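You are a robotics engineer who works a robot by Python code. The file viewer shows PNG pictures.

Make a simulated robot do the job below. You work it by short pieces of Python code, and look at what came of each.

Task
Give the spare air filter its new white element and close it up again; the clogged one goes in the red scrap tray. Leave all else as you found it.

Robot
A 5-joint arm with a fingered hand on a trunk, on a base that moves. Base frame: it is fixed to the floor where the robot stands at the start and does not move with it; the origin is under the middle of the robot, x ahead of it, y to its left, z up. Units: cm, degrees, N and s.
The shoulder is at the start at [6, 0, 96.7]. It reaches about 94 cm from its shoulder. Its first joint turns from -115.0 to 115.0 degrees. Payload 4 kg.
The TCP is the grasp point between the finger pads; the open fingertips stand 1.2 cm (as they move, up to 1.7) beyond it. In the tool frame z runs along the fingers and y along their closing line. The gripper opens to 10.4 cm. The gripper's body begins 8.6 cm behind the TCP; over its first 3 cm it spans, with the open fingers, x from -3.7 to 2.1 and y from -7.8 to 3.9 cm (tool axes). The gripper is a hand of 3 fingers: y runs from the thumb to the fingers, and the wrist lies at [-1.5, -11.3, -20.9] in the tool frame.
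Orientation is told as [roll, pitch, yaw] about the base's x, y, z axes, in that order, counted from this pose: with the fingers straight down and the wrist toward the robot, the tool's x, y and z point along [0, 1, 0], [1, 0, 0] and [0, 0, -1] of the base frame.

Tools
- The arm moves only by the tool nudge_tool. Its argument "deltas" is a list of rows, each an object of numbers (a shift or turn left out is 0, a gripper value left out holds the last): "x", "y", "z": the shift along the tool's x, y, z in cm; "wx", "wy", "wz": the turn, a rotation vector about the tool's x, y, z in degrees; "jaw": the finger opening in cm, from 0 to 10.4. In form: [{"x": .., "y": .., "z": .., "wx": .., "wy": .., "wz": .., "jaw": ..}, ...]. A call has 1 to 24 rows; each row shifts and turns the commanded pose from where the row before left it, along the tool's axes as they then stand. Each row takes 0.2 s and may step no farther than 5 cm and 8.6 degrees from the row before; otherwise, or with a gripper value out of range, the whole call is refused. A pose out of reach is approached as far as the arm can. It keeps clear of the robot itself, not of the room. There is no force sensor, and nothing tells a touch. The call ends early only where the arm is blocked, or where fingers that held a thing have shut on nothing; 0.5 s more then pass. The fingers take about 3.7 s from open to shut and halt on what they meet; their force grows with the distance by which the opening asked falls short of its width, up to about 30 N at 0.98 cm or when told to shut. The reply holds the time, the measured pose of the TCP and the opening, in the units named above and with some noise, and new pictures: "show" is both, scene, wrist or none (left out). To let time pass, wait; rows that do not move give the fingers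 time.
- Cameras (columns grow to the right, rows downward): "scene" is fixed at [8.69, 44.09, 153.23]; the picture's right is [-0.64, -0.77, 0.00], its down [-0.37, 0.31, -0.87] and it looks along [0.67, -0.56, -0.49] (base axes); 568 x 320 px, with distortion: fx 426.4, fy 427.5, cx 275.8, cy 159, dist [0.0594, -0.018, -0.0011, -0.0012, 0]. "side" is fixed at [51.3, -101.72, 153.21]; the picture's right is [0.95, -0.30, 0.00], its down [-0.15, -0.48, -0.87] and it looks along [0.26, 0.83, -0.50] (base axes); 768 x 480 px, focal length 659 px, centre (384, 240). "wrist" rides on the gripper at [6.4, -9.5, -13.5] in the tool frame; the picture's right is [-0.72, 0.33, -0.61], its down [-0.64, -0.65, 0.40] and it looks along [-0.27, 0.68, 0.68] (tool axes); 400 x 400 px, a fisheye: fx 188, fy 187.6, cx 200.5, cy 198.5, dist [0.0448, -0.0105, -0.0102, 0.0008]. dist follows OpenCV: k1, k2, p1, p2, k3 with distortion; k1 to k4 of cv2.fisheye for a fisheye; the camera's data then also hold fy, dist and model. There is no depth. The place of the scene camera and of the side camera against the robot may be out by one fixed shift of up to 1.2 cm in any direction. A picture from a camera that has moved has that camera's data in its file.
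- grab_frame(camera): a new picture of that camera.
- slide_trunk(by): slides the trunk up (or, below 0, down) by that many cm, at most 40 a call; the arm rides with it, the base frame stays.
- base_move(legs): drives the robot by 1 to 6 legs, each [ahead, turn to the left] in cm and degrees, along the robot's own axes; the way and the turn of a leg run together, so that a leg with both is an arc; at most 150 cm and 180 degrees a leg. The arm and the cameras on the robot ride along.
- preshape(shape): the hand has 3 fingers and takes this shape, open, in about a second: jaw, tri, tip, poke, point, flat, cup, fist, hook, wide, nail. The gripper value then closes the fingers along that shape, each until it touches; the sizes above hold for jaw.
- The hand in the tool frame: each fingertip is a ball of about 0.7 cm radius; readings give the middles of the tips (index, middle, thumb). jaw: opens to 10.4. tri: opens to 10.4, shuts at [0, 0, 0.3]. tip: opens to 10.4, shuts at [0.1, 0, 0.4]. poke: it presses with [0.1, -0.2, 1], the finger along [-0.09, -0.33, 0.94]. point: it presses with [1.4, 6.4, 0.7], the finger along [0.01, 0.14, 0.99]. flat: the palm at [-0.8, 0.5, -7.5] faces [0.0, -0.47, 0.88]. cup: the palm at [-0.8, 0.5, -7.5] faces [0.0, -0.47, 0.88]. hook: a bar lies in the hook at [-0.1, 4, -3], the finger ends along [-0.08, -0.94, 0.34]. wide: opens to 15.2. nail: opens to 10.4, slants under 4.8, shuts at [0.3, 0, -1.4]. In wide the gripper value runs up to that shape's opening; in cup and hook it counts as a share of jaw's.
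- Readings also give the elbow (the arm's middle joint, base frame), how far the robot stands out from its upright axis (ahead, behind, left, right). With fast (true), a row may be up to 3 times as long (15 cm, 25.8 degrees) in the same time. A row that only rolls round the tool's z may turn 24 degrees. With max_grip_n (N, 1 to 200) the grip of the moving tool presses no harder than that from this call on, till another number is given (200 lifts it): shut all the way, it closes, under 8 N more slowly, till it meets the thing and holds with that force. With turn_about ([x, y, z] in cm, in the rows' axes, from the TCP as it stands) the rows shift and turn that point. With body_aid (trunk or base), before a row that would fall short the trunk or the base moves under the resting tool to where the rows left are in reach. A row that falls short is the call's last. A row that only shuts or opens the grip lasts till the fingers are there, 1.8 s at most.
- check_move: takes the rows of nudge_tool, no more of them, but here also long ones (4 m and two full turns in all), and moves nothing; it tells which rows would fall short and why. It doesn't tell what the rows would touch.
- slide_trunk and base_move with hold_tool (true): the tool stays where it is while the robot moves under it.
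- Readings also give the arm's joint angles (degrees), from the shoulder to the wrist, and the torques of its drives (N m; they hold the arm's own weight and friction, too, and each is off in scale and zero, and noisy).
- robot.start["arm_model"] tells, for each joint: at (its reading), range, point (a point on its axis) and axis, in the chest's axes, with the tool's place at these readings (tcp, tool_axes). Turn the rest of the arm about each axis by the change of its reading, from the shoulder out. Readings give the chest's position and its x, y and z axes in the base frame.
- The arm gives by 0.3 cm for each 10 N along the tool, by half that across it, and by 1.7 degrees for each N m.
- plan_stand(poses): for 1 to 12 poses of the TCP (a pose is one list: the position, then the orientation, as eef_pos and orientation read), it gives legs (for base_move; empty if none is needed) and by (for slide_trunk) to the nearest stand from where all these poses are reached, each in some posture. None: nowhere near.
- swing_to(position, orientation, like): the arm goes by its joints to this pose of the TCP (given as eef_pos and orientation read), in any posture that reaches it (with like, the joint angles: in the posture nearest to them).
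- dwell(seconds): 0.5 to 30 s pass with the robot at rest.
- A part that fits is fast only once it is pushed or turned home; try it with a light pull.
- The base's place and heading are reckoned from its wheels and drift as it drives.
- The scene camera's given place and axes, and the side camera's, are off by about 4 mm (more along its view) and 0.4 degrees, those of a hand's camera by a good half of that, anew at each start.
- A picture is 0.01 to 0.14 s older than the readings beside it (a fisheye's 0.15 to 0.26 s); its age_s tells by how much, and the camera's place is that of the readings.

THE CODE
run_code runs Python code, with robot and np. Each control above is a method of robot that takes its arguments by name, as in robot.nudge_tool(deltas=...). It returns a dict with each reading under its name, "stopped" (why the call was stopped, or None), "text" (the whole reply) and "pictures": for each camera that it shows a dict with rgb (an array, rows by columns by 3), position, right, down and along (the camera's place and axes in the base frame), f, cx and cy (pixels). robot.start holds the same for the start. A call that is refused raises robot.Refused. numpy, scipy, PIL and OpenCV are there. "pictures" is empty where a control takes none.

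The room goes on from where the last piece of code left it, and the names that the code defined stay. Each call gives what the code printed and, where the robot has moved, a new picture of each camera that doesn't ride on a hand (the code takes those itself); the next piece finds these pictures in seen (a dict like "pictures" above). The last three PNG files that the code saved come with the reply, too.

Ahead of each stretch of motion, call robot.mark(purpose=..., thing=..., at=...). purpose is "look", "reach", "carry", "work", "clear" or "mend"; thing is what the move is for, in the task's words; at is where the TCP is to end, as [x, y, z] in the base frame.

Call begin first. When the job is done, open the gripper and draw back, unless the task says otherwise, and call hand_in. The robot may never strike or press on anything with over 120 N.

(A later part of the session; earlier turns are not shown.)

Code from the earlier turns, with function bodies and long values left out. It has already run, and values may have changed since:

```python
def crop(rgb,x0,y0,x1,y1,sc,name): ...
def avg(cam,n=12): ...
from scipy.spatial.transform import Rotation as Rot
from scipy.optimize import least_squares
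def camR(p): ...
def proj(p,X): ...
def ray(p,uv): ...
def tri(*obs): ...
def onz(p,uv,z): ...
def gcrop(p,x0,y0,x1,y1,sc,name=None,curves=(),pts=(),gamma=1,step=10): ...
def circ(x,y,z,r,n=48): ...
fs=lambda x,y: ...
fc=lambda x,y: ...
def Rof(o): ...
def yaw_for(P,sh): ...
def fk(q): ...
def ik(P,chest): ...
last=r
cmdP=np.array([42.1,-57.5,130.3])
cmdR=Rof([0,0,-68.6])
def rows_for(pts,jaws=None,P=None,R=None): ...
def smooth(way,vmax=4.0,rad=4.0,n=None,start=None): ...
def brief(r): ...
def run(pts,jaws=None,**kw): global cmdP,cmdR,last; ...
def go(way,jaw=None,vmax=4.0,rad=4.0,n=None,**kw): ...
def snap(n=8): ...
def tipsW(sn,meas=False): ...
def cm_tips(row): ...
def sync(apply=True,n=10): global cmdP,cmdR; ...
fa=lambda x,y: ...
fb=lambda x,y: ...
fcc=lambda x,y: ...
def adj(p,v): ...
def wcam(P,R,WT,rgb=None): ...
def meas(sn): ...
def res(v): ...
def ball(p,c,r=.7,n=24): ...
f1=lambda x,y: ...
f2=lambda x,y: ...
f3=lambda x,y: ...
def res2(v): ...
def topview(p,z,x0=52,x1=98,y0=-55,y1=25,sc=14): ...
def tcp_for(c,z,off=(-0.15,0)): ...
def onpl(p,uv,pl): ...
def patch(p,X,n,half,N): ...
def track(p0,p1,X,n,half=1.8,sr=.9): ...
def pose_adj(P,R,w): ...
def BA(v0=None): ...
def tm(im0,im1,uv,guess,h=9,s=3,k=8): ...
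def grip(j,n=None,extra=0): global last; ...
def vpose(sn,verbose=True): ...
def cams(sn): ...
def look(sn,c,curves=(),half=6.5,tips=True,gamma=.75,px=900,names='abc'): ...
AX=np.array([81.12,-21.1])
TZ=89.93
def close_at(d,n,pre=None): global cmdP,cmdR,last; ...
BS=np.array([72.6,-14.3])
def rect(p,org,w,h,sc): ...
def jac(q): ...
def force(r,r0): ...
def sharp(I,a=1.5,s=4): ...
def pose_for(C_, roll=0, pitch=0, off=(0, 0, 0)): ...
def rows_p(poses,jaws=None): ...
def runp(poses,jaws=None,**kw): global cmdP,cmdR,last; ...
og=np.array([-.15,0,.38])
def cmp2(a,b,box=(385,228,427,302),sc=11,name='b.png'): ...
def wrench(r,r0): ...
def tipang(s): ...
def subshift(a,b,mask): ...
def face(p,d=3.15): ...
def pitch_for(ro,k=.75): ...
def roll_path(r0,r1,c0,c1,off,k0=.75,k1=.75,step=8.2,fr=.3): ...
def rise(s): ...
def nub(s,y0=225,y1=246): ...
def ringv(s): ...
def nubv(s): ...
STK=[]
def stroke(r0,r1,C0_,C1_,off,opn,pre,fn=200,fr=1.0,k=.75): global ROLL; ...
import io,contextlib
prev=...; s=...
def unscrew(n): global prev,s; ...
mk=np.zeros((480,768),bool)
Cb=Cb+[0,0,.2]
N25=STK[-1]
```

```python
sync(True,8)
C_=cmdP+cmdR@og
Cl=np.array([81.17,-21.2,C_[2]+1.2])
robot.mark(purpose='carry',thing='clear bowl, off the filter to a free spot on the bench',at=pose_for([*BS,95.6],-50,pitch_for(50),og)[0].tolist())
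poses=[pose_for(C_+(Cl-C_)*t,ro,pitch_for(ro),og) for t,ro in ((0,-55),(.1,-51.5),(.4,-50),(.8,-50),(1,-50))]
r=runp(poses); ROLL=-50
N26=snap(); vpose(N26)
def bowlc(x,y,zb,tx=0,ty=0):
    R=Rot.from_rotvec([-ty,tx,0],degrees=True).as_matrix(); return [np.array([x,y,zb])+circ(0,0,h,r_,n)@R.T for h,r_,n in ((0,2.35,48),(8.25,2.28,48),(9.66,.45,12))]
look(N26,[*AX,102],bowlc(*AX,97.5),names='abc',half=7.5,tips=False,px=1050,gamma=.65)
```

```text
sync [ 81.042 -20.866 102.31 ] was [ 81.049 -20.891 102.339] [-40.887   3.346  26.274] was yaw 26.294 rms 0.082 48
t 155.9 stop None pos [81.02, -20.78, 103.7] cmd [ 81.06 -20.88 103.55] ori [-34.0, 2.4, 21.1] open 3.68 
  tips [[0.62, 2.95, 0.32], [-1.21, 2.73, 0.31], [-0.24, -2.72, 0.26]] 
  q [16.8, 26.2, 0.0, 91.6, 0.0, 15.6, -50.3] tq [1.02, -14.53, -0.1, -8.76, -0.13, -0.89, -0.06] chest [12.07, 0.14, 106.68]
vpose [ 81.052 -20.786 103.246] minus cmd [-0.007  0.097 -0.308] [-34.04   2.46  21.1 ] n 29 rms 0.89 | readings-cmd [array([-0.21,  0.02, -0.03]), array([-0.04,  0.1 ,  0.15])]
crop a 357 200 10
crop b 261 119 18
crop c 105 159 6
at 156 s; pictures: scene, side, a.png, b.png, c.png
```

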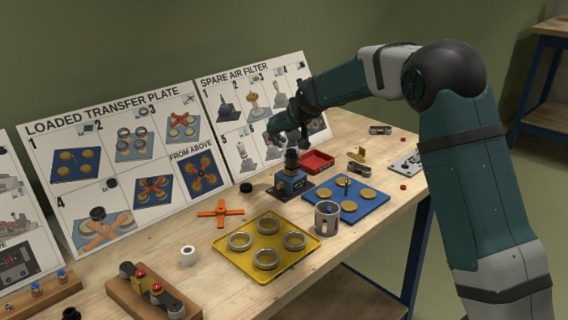

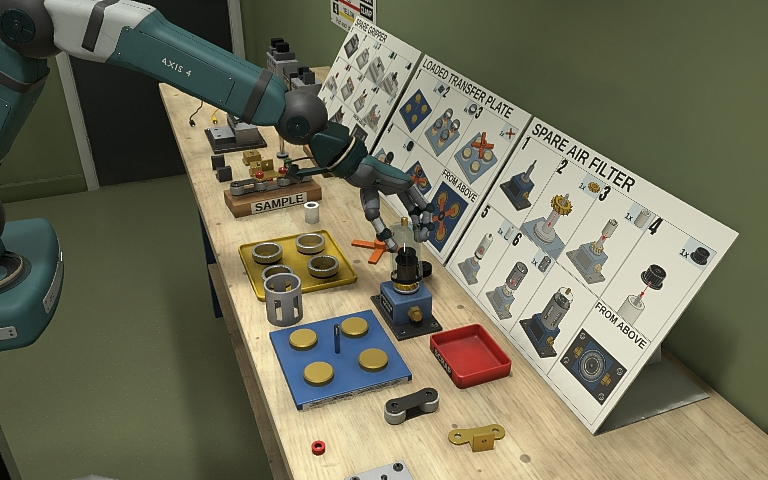

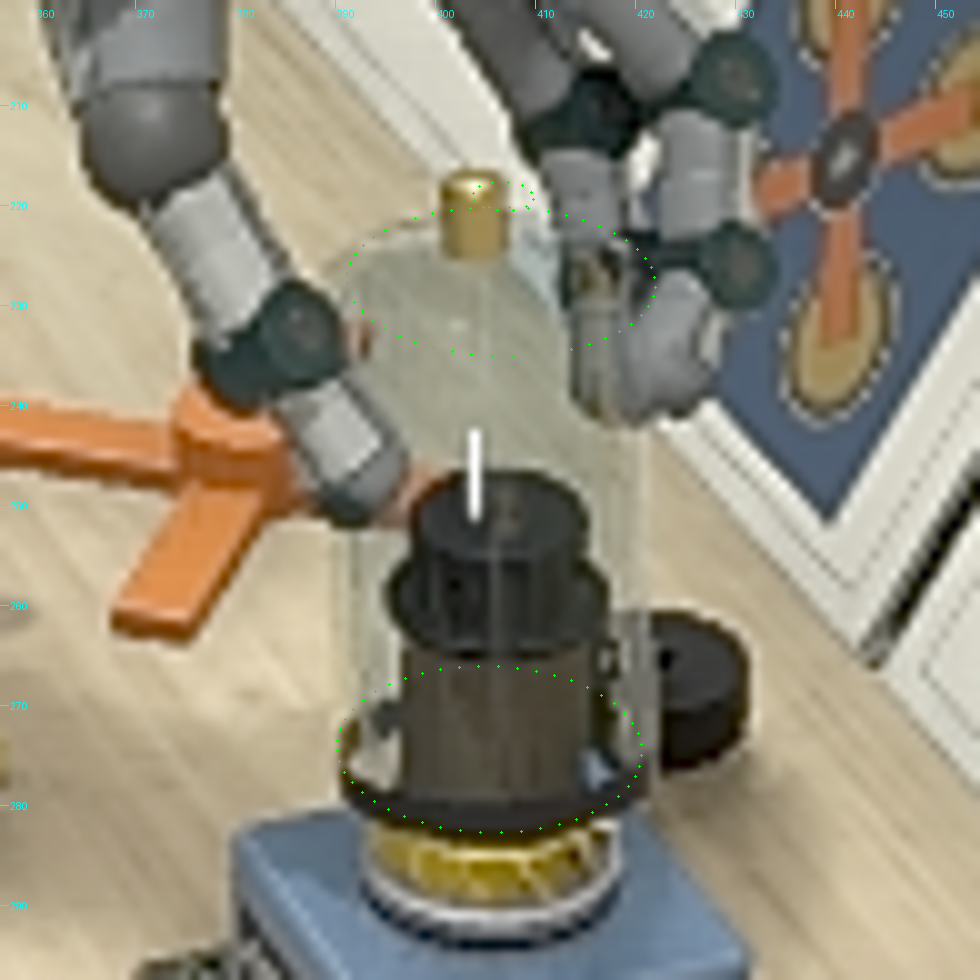

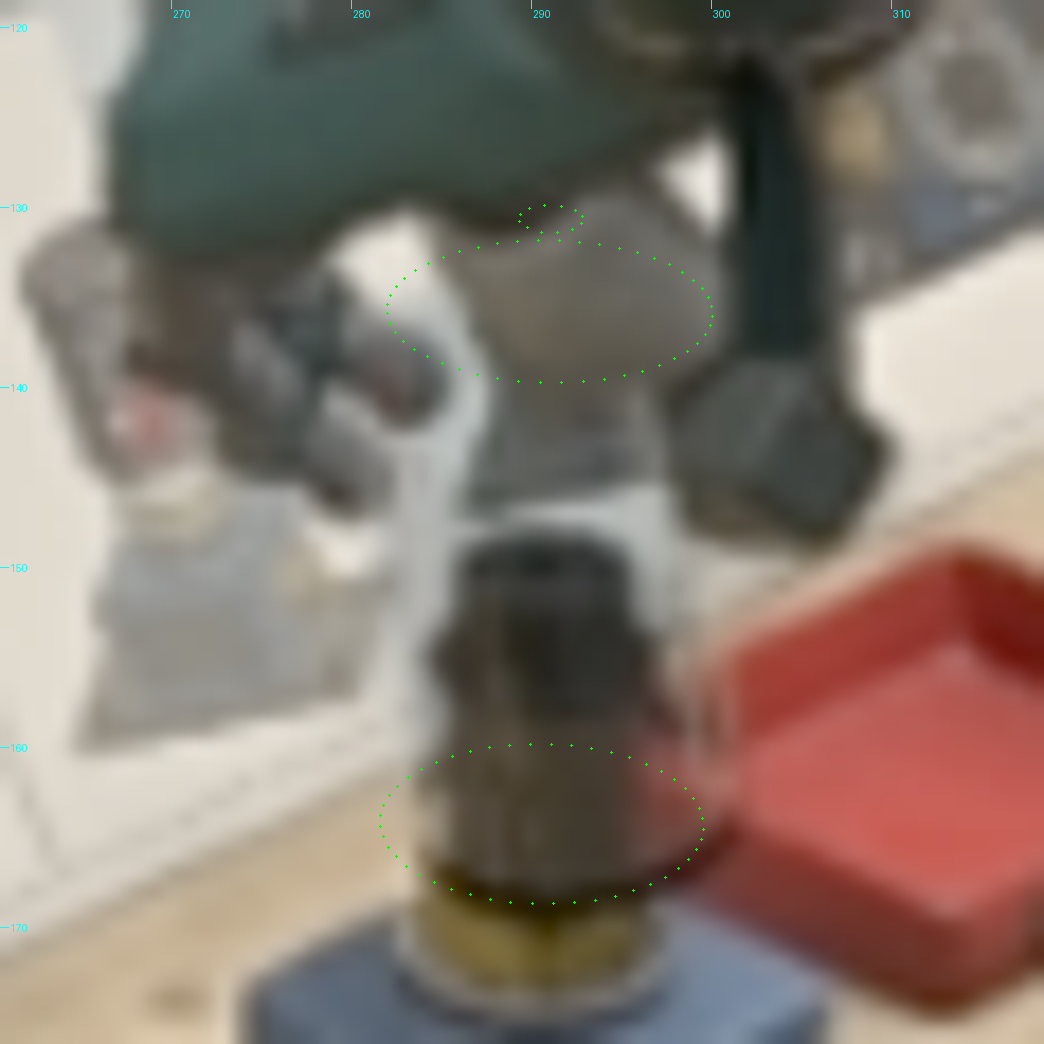

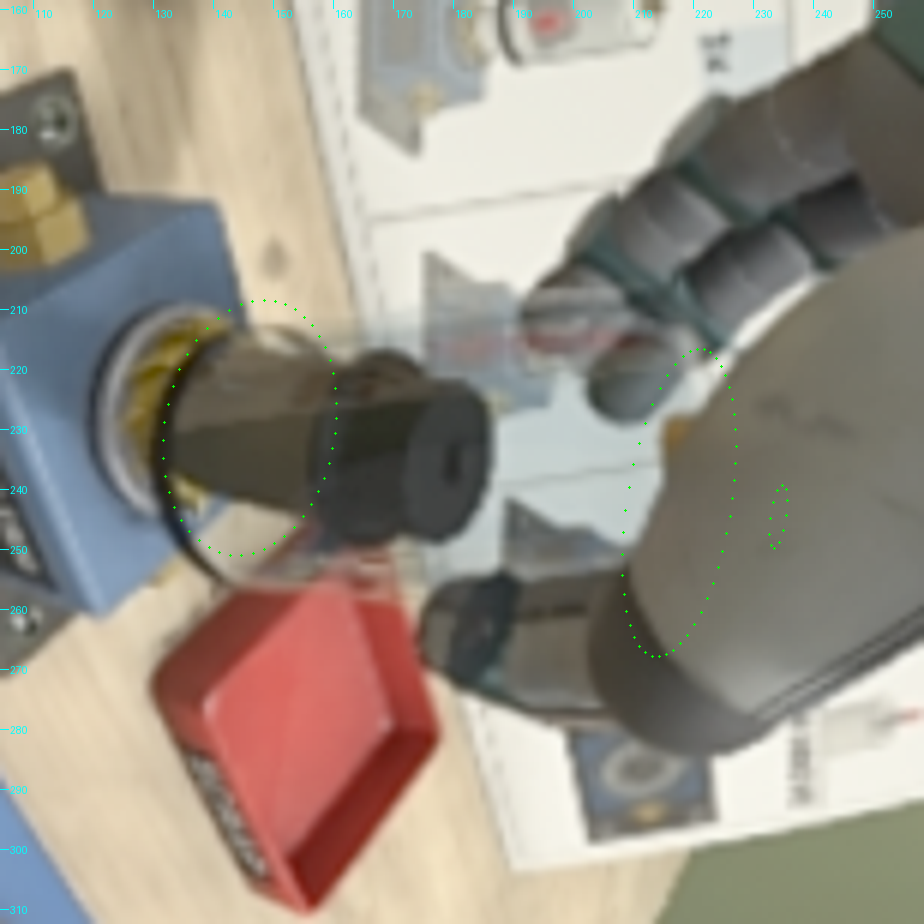

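```python
def curve_res(p,pts3,uvs):
    c=proj(p,pts3); a=c; b=np.roll(c,-1,0); out=[]
    cen=c.mean(0)
    for uv in uvs:
        t=np.clip(((uv-a)*(b-a)).sum(1)/((b-a)**2).sum(1),0,1); q=a+t[:,None]*(b-a); d=np.linalg.norm(uv-q,axis=1); i=d.argmin(); out.append(d[i]*np.sign((uv-q[i])@(q[i]-cen)))
    return np.array(out)
def px(x0,y0,sc,pts): return np.array(pts,float)/sc+[x0-.5,y0-.5]
cs=cams(N26)
def fb_(w):
    b=bowlc(*w)
    return np.r_[curve_res(cs[0],b[0],px(357,200,10,[(341,770),(380,812),(495,836),(610,808),(648,755)])),
      curve_res(cs[2],b[0],px(105,159,6,[(159,450),(175,385),(215,335),(172,530),(222,585)])),
      curve_res(cs[1],b[0],px(261,119,18,[(570,910),(450,885),(700,875)]))*.7,
      proj(cs[0],b[2].mean(0))[0]-px(357,200,10,[(475,185)])[0],
      curve_res(cs[2],b[1],px(105,159,6,[(680,315)]))*.5]
w=least_squares(fb_,[*AX,97.5,0,5]); print(w.x.round(2),w.fun.round(1))
def axis_tool(w,P,R):
    Rb=Rot.from_rotvec([-w[4],w[3],0],degrees=True).as_matrix(); return R.T@(np.array(w[:3])-P),R.T@Rb[:,2]
bo,ba=axis_tool(w.x,N26['vP'],N26['vR']); print(bo,ba,'at tips',bo+ba*(0.3-bo[2])/ba[2])
def upright(ba,C_,off,g=(-40,5)):
    return least_squares(lambda u:(pose_for(C_,u[0],u[1],off)[1]@ba)[:2],g).x
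print(upright(ba,[*AX,99],bo))
look(N26,[*AX,102],bowlc(*w.x),names='a-c',half=7.5,tips=False,px=1050,gamma=.65)
```

```text
[ 8.097e+01 -2.162e+01  9.745e+01  1.000e-02  8.100e+00] [-0.2 -0.6 -0.1 -0.2  0.6 -0.2  0.   0.7  0.2  0.9 -0.1 -0.   0.2 -0.
 -0.4  0.1]
[ 2.63150804 -0.12490086  5.22786834] [-0.44596539  0.00841846 -0.89501062] at tips [ 0.17605257 -0.07854937  0.3       ]
[-39.27508433   7.78791999]
crop a 357 200 10
crop c 105 159 6
at 156 s; pictures: a.png, c.png
```

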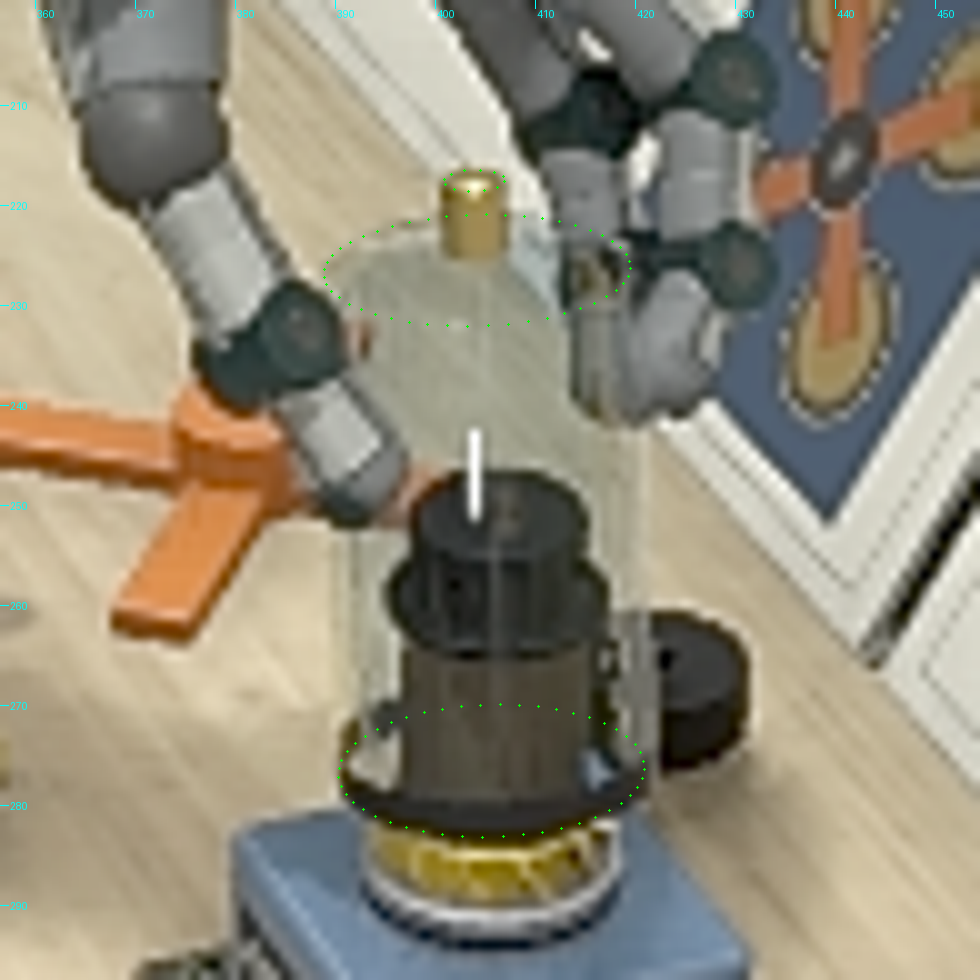

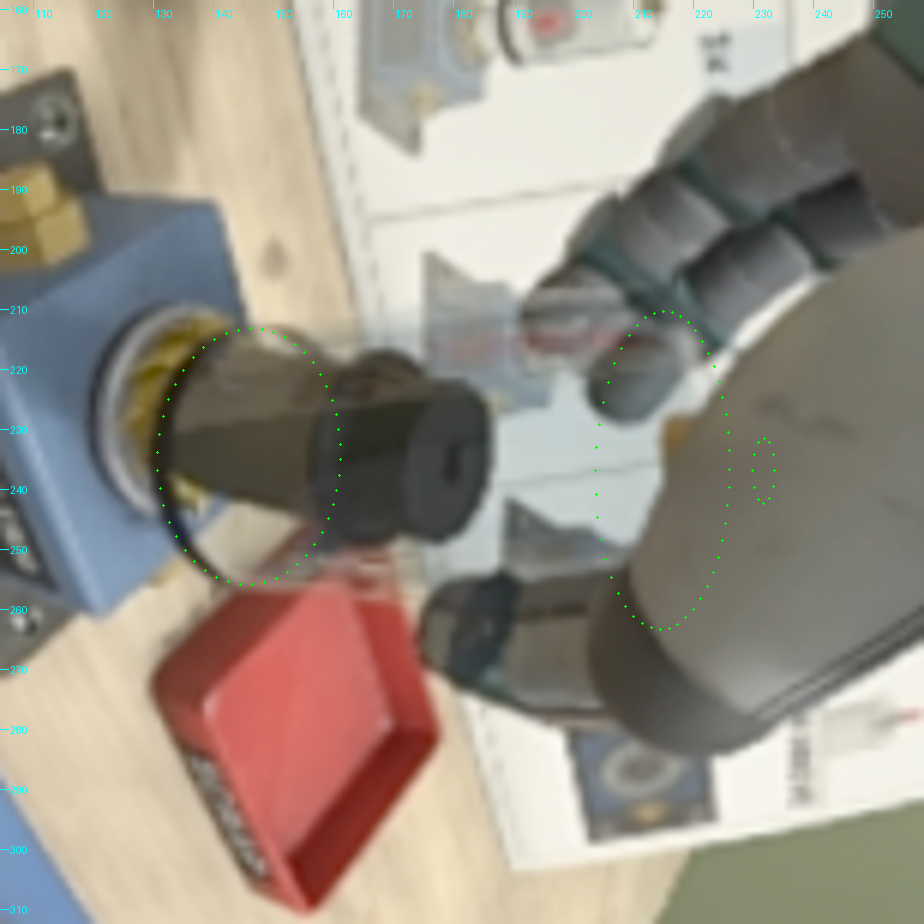

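```python
sync(True,6)
B0=cmdP+cmdR@bo; print(B0)
Ax_=np.r_[AX-[0,.08],0]
poses=[pose_for(B0+(Ax_+[0,0,98.2]-B0)*t,-50+11.5*t,pitch_for(50)+(7.7-pitch_for(50))*t,bo) for t in (.3,.7,1)]
pts=smooth([Ax_+[0,0,105.6],[*BS,105],[*BS,93.0]],vmax=2.0,rad=[2.3,4],start=Ax_+[0,0,98.2]); print(pts.round(1))
poses+=[pose_for(p,-38.5,7.7,bo) for p in pts]
print(len(poses),robot.check_move(deltas=rows_p(poses)[0])['text'])
r=runp(poses); ROLL=-38.5
N27=snap(); vpose(N27)
def bowl_pred(s,bo,ba):
    b=s['vP']+s['vR']@bo; a=s['vR']@ba; return [*b,np.degrees(a[0]),np.degrees(a[1])]
print(bowl_pred(N27,bo,ba))
look(N27,[*BS,97],bowlc(*bowl_pred(N27,bo,ba)),names='abc',half=7.5,tips=False,px=1050,gamma=.75)
```

```text
sync [ 81.109 -20.917 103.519] was [ 81.059 -20.883 103.553] [-33.707   2.455  21.006] was yaw 20.946 rms 0.068 36
[ 81.01504983 -21.71540655  97.72012289]
[[ 81.1 -21.2  98.8]
 [ 81.1 -21.2 100.1]
 [ 81.1 -21.2 101.9]
 [ 81.1 -21.2 103.8]
 [ 80.3 -20.5 105.3]
 [ 78.9 -19.4 105.4]
 [ 77.4 -18.2 105.3]
 [ 76.  -17.  105.2]
 [ 74.6 -15.9 105. ]
 [ 73.3 -14.9 104. ]
 [ 72.7 -14.4 102.3]
 [ 72.6 -14.3 100.5]
 [ 72.6 -14.3  98.6]
 [ 72.6 -14.3  96.7]
 [ 72.6 -14.3  94.9]
 [ 72.6 -14.3  93.6]
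 [ 72.6 -14.3  93. ]]
20 every row is in reach
fingertips at the last pose, as now bent (base frame): [[75.4, -13.1, 98.3], [75.6, -14.7, 99.1], [70.2, -15.4, 98.7]]
t 160.3 stop None pos [72.61, -14.3, 98.86] cmd [ 72.67 -14.36  98.85] ori [-25.8, -0.7, 16.0] open 3.64 
  tips [[0.69, 2.96, 0.41], [-1.06, 2.63, 0.43], [0.07, -2.66, 0.27]] 
  q [13.7, 15.9, 0.0, 114.3, 0.0, 5.1, -38.3] tq [0.43, -11.56, 0.04, -7.86, -0.13, -0.86, -0.04] chest [12.06, 0.14, 106.68]
vpose [ 72.719 -14.359  98.866] minus cmd [ 0.045 -0.001  0.012] [-25.87  -0.72  15.9 ] n 22 rms 0.61 | readings-cmd [array([-0.1 ,  0.14, -0.06]), array([-0.06,  0.06,  0.01])]
[np.float64(72.64634077952724), np.float64(-14.290054277651134), np.float64(93.01235991463847), np.float64(-0.06027819249971756), np.float64(-0.6578832168679919)]
crop a 295 217 11
crop b 261 157 16
crop c 99 159 6
at 160 s; pictures: scene, side, a.png, b.png, c.png
```

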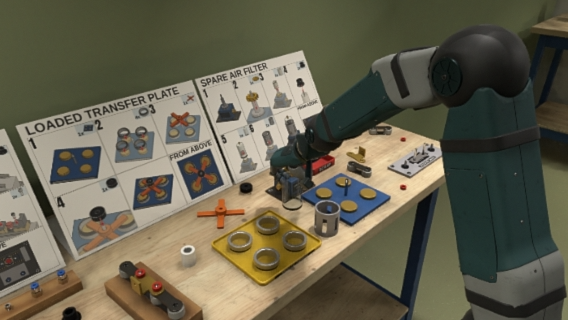

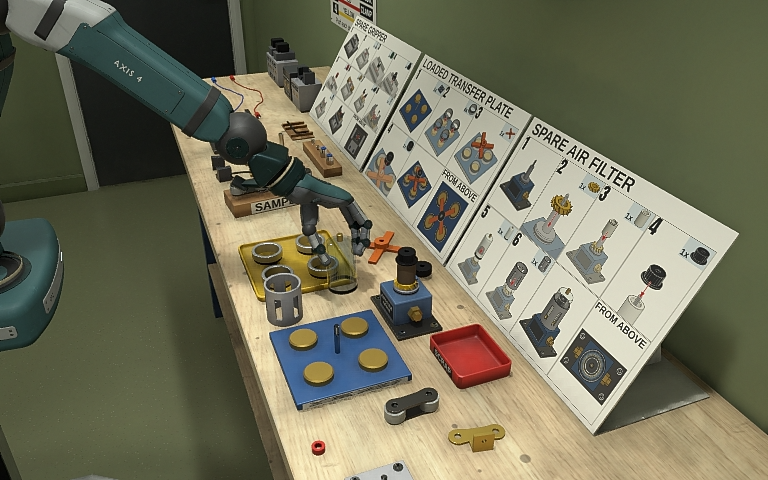

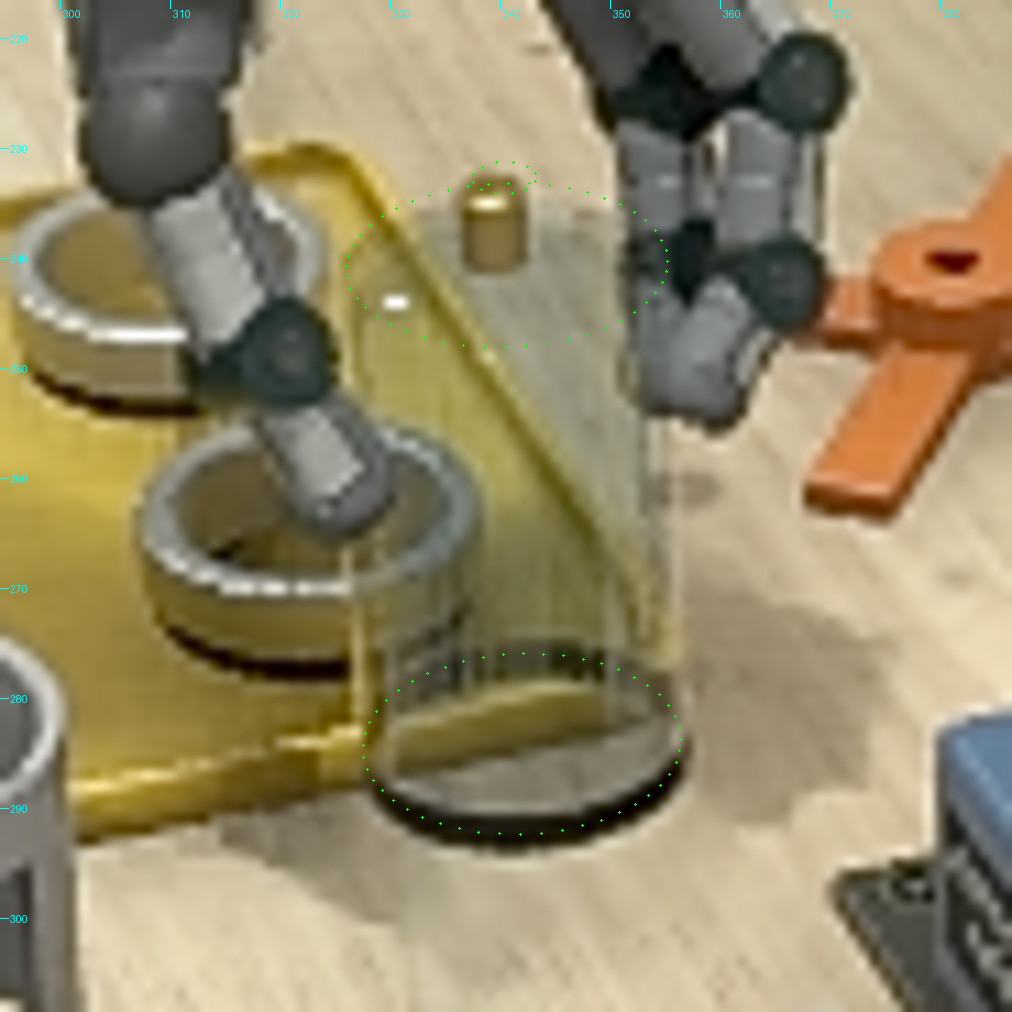

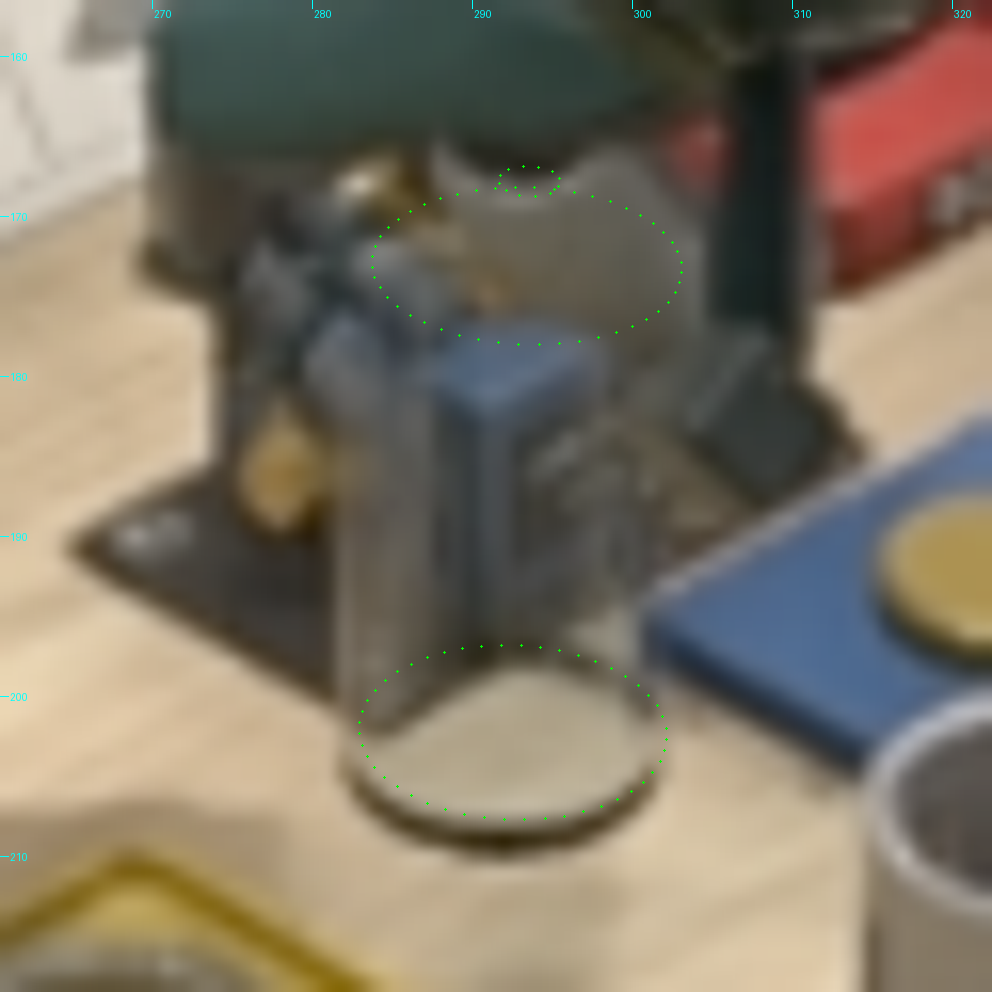

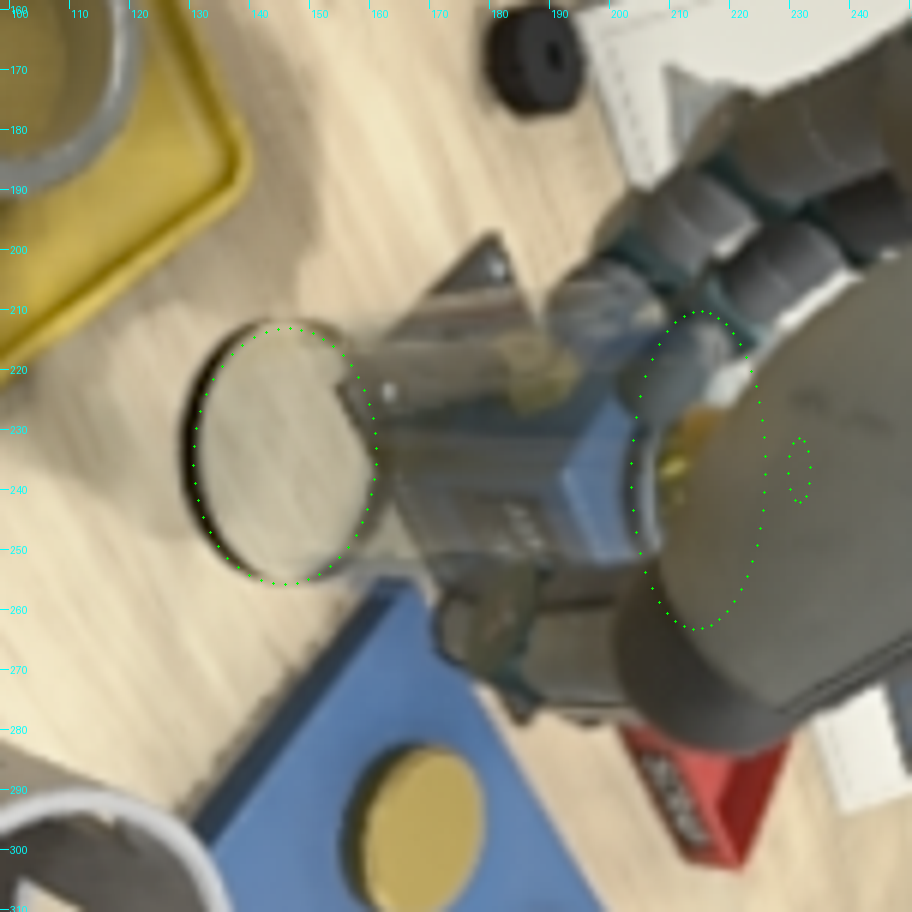

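```python
B0=cmdP+cmdR@bo
r=runp([pose_for(p,-38.2,7.5,bo) for p in smooth([B0-[0,0,2.65]],n=6,start=B0)])
N28a=snap(4); vpose(N28a)
robot.mark(purpose='clear',thing='clear bowl',at=(cmdP+[0,0,6]).tolist())
r=grip(6.6)
N28=snap(12); vpose(N28)
look(N28,[*BS,94.5],bowlc(*BS,TZ),names='a-c',half=7.5,tips=False,px=900,gamma=.75)
gcrop(cams(N28)[0],385,238,427,302,16,'b.png',curves=[circ(*AX,101.7,1.3,24),circ(*AX,100.35,1.7,24),circ(*AX,96.5,1.4,24)],gamma=.55,step=5)
```

```text
t 161.8 stop None pos [72.87, -14.37, 96.25] cmd [ 72.69 -14.38  96.2 ] ori [-26.0, -0.9, 16.0] open 3.64 
  tips [[0.69, 2.96, 0.41], [-1.06, 2.63, 0.43], [0.07, -2.66, 0.27]] 
  q [13.7, 18.6, 0.0, 115.3, 0.0, 1.2, -38.3] tq [0.0, -9.1, 0.01, -5.23, -0.11, -0.08, 0.02] chest [12.05, 0.13, 106.69]
vpose [ 72.809 -14.355  96.182] minus cmd [ 0.12   0.029 -0.02 ] [-25.93  -0.82  15.86] n 22 rms 0.7 | readings-cmd [array([0.01, 0.22, 0.08]), array([0.18, 0.01, 0.05])]
t 163.0 stop None pos [72.74, -14.2, 96.16] cmd [ 72.69 -14.38  96.2 ] ori [-25.7, -0.5, 16.0] open 6.78 
  tips [[0.62, 4.08, 0.39], [-1.08, 4.05, 0.44], [0.09, -4.09, 0.26]] 
  q [13.7, 18.7, 0.0, 115.5, 0.0, 1.1, -38.3] tq [0.53, -11.53, -0.41, -7.44, -0.17, -0.78, -0.05] chest [12.06, 0.14, 106.68]
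vpose [ 72.731 -14.283  95.969] minus cmd [ 0.042  0.101 -0.234] [-25.85  -0.71  15.91] n 21 rms 0.6 | readings-cmd [array([-0.04,  0.2 , -0.05]), array([ 0.05,  0.18, -0.04])]
crop a 295 230 9
crop c 102 159 5
at 163 s; pictures: scene, side, a.png, c.png, b.png
```

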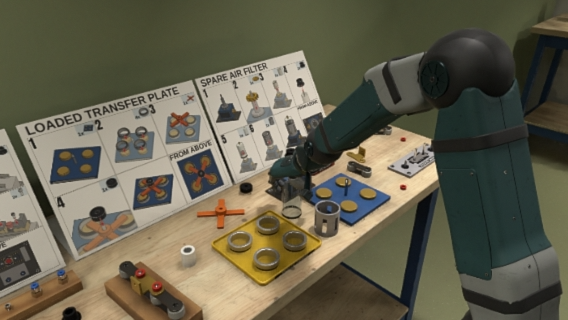

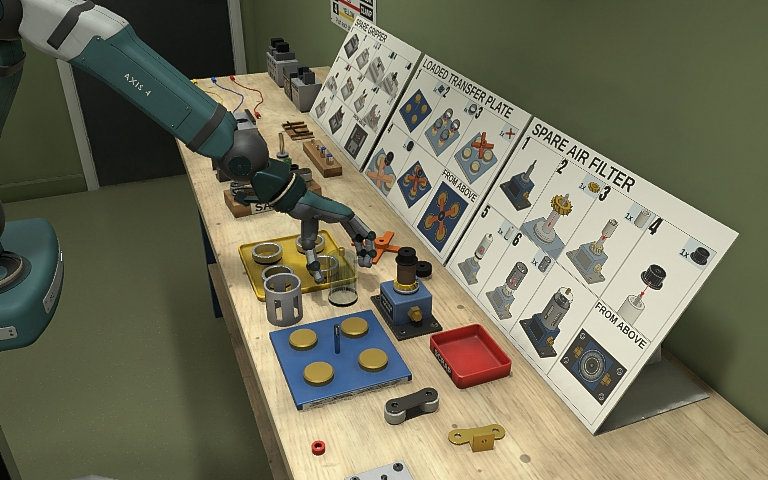

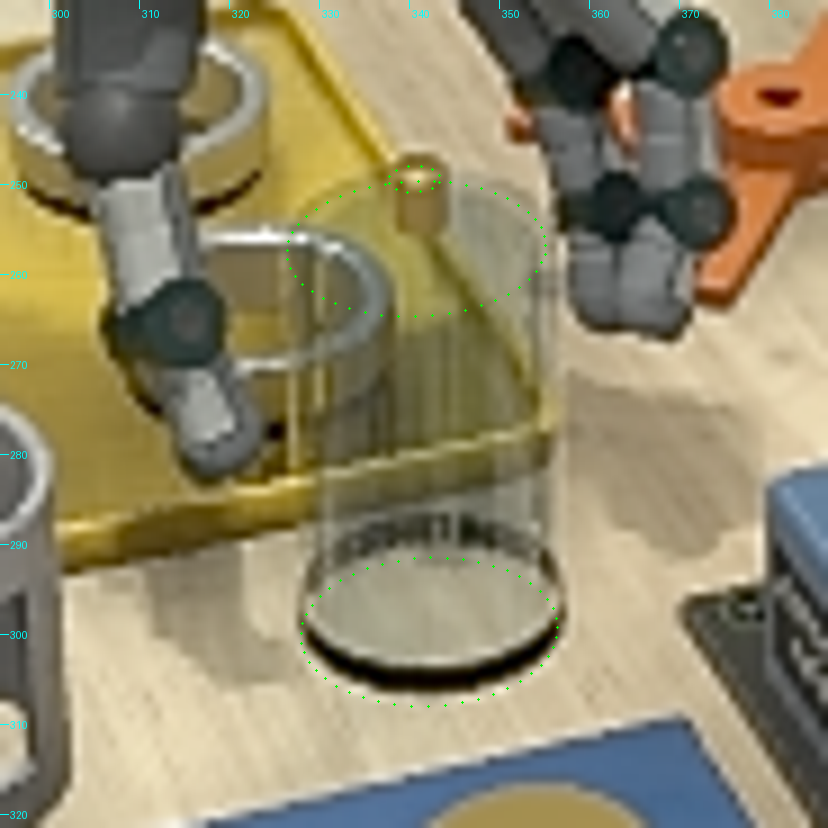

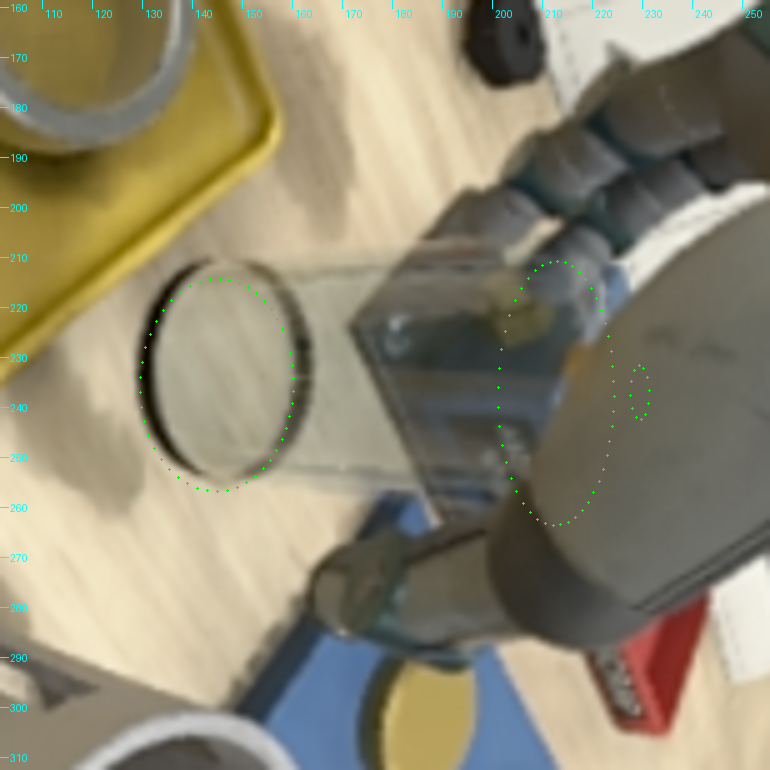

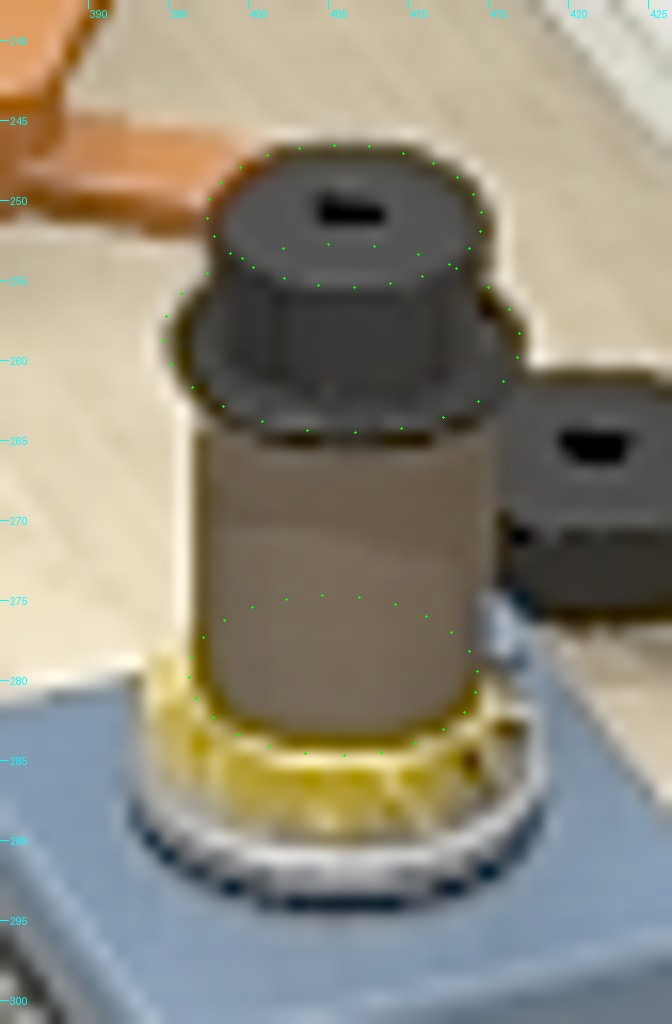

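```python
AX=np.array([81.15,-21.1])
def path_pose(way,ro0,ro1,pi0,pi1,off,vmax=3,rad=3,t0=0.,t1=1.,n=None):
    st=cmdP+cmdR@np.array(off,float); pts=smooth(way,vmax,rad,n=n,start=st); n_=len(pts)
    u=np.clip((np.arange(1,n_+1)/n_-t0)/(t1-t0),0,1)
    return [pose_for(p,ro0+(ro1-ro0)*t,pi0+(pi1-pi0)*t,off) for p,t in zip(pts,u)]
def maxrow(poses):
    rw=rows_p(poses)[0]; return len(rw),round(max(np.linalg.norm([r['x'],r['y'],r['z']]) for r in rw),2),round(max(np.linalg.norm([r['wx'],r['wy'],r['wz']]) for r in rw),2)
sync(True,6)
ot=np.array([.05,0,.38]); C_=cmdP+cmdR@ot
poses=path_pose([C_+[0,0,8.5],[78,-18.6,107],[*AX,105.3]],-38.2,40,7.5,pitch_for(40),ot,rad=[3.5,3],t0=.3,n=17); print(maxrow(poses))
robot.mark(purpose='reach',thing='black knob that holds the element',at=pose_for([*AX,101.6],40,pitch_for(40),ot)[0].tolist())
r=runp(poses); ROLL=40
last=robot.preshape(shape='tip'); brief(last)
N29=snap(); vpose(N29)
look(N29,[*AX,104.5],[circ(*AX,101.7,1.3,24),circ(*AX,100.35,1.7,24)],names='abc',half=10,tips=True)
```

```text
sync [ 72.653 -14.324  96.203] was [ 72.689 -14.384  96.203] [-25.682  -0.648  15.865] was yaw 15.895 rms 0.062 36
(17, np.float64(1.28), np.float64(7.21))
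t 166.8 stop None pos [80.89, -21.26, 105.52] cmd [ 80.99 -21.24 105.62] ori [25.8, 1.9, -52.7] open 6.76 
  tips [[0.55, 3.94, 0.35], [-1.08, 4.05, 0.44], [0.03, -4.11, 0.35]] 
  q [21.7, 25.3, 0.0, 89.8, 0.0, 22.5, 40.2] tq [0.81, -14.61, 0.14, -8.14, -0.13, -0.92, -0.12] chest [12.06, 0.14, 106.68]
t 167.7 stop None pos [80.88, -21.28, 105.54] cmd [ 80.99 -21.24 105.62] ori [25.6, 1.8, -52.5] open 9.41 
  tips [[-0.05, 5.41, 0.39], [-0.88, -0.42, -4.16], [0.06, -5.9, 0.11]] 
  q [21.7, 25.2, 0.0, 89.8, 0.0, 22.5, 40.0] tq [0.69, -13.98, 0.15, -8.58, -0.11, -0.79, -0.08] chest [12.06, 0.13, 106.68]
vpose [ 80.893 -21.22  105.296] minus cmd [-0.096  0.015 -0.325] [ 25.76   1.7  -52.63] n 37 rms 0.73 | readings-cmd [array([-0.1 ,  0.  , -0.06]), array([-0.11, -0.04, -0.08])]
crop a 339 167 6
crop b 251 101 11
crop c 85 135 4
at 168 s; pictures: scene, side, a.png, b.png, c.png
```

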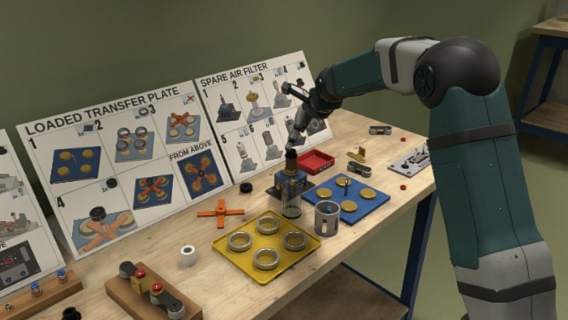

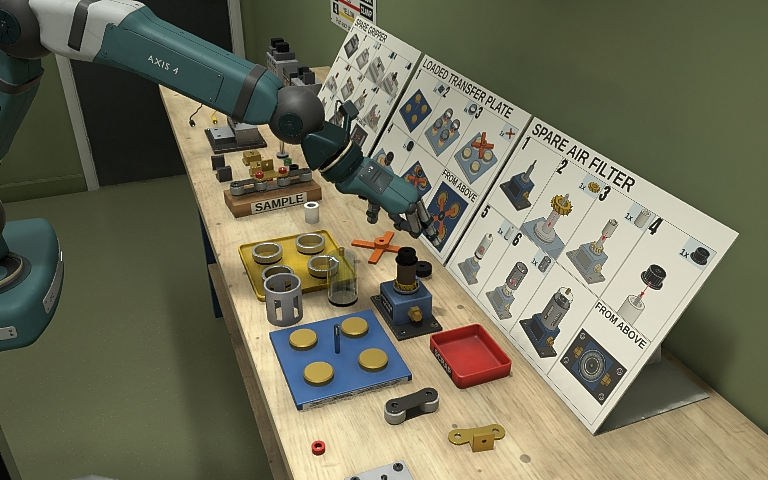

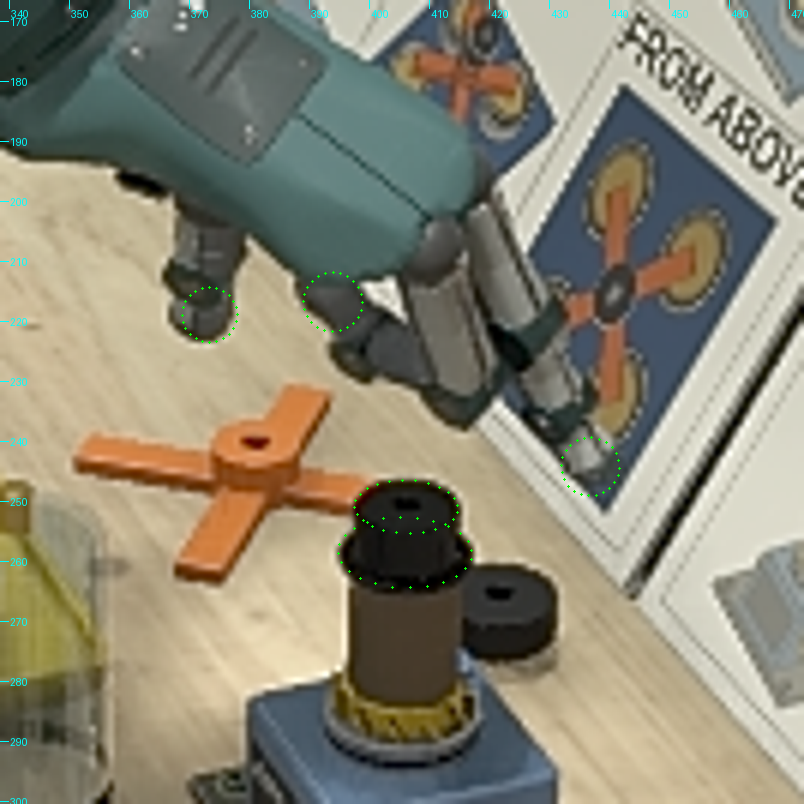

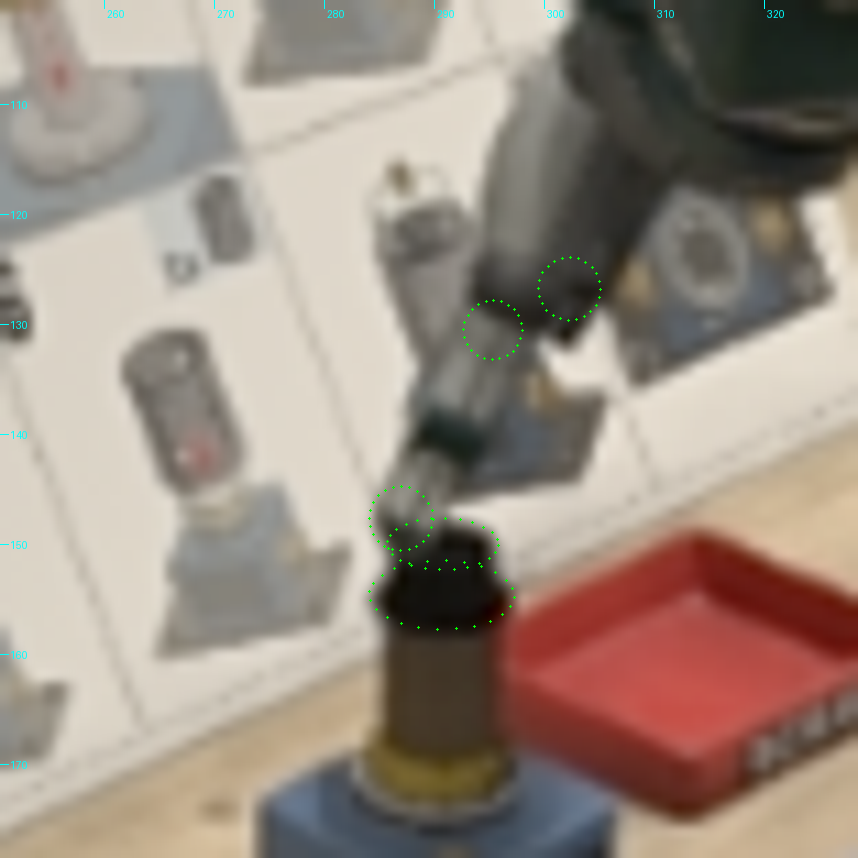

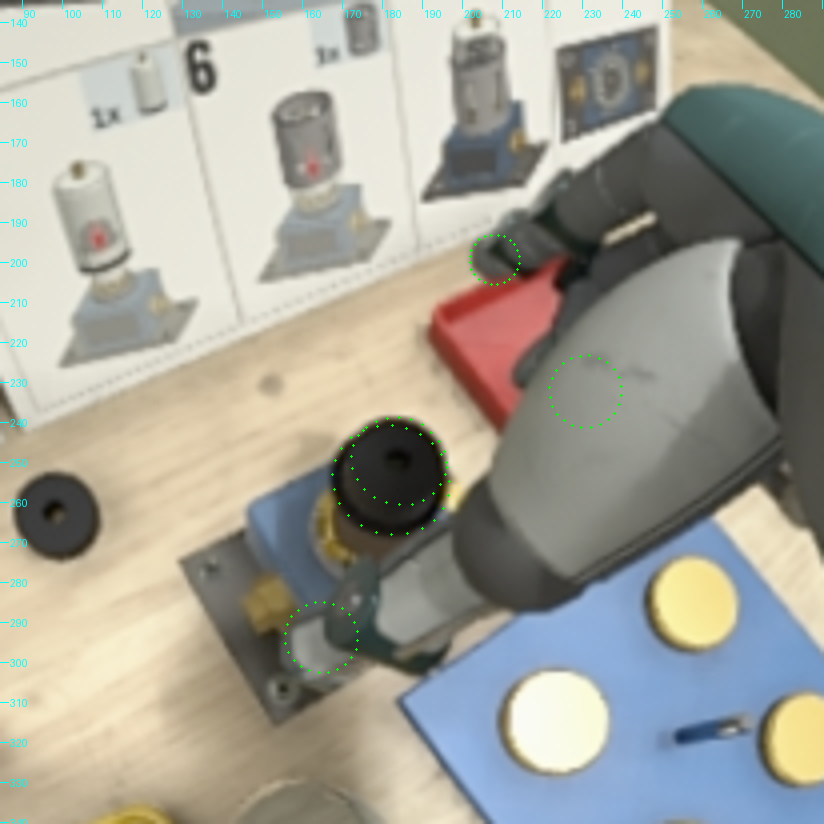

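```python
Ck=np.array([81.22,-21.12,101.62]); ot=np.array([.05,0,.36])
poses=path_pose([Ck],40,50,pitch_for(40),pitch_for(50,1),ot,n=10); print(maxrow(poses))
r=runp(poses,[3.7]*10); ROLL=50; Rk50=dict(r)
N30=snap(); vpose(N30); print(*tipang(N30))
look(N30,[*AX,101.5],[circ(*AX,101.7,1.3,24),circ(*AX,100.35,1.7,24)],names='abc',half=5.5,tips=True,gamma=.6)
```

```text
(10, np.float64(0.47), np.float64(1.23))
t 170.5 stop None pos [80.94, -21.3, 101.84] cmd [ 81.   -21.25 101.88] ori [35.4, 0.2, -59.6] open 3.67 
  tips [[-0.07, 2.5, 0.37], [-0.94, -0.34, -4.66], [0.01, -2.62, 0.25]] 
  q [22.0, 25.7, 0.0, 99.9, 0.0, 5.1, 49.8] tq [0.29, -13.29, -0.43, -8.37, -0.1, -0.8, -0.08] chest [12.06, 0.13, 106.68]
vpose [ 80.998 -21.308 101.584] minus cmd [-0.006 -0.061 -0.299] [ 3.545e+01 -2.000e-02 -5.949e+01] n 32 rms 0.75 | readings-cmd [array([ 0.11, -0.14, -0.05]), array([-0.06, -0.05, -0.04])]
[ -61.3 -153.1  122.3] [2.6  3.71 2.52] [101.23 104.84 101.4 ]
crop a 370 216 12
crop b 269 129 21
crop c 132 178 7
at 170 s; pictures: scene, side, a.png, b.png, c.png
```

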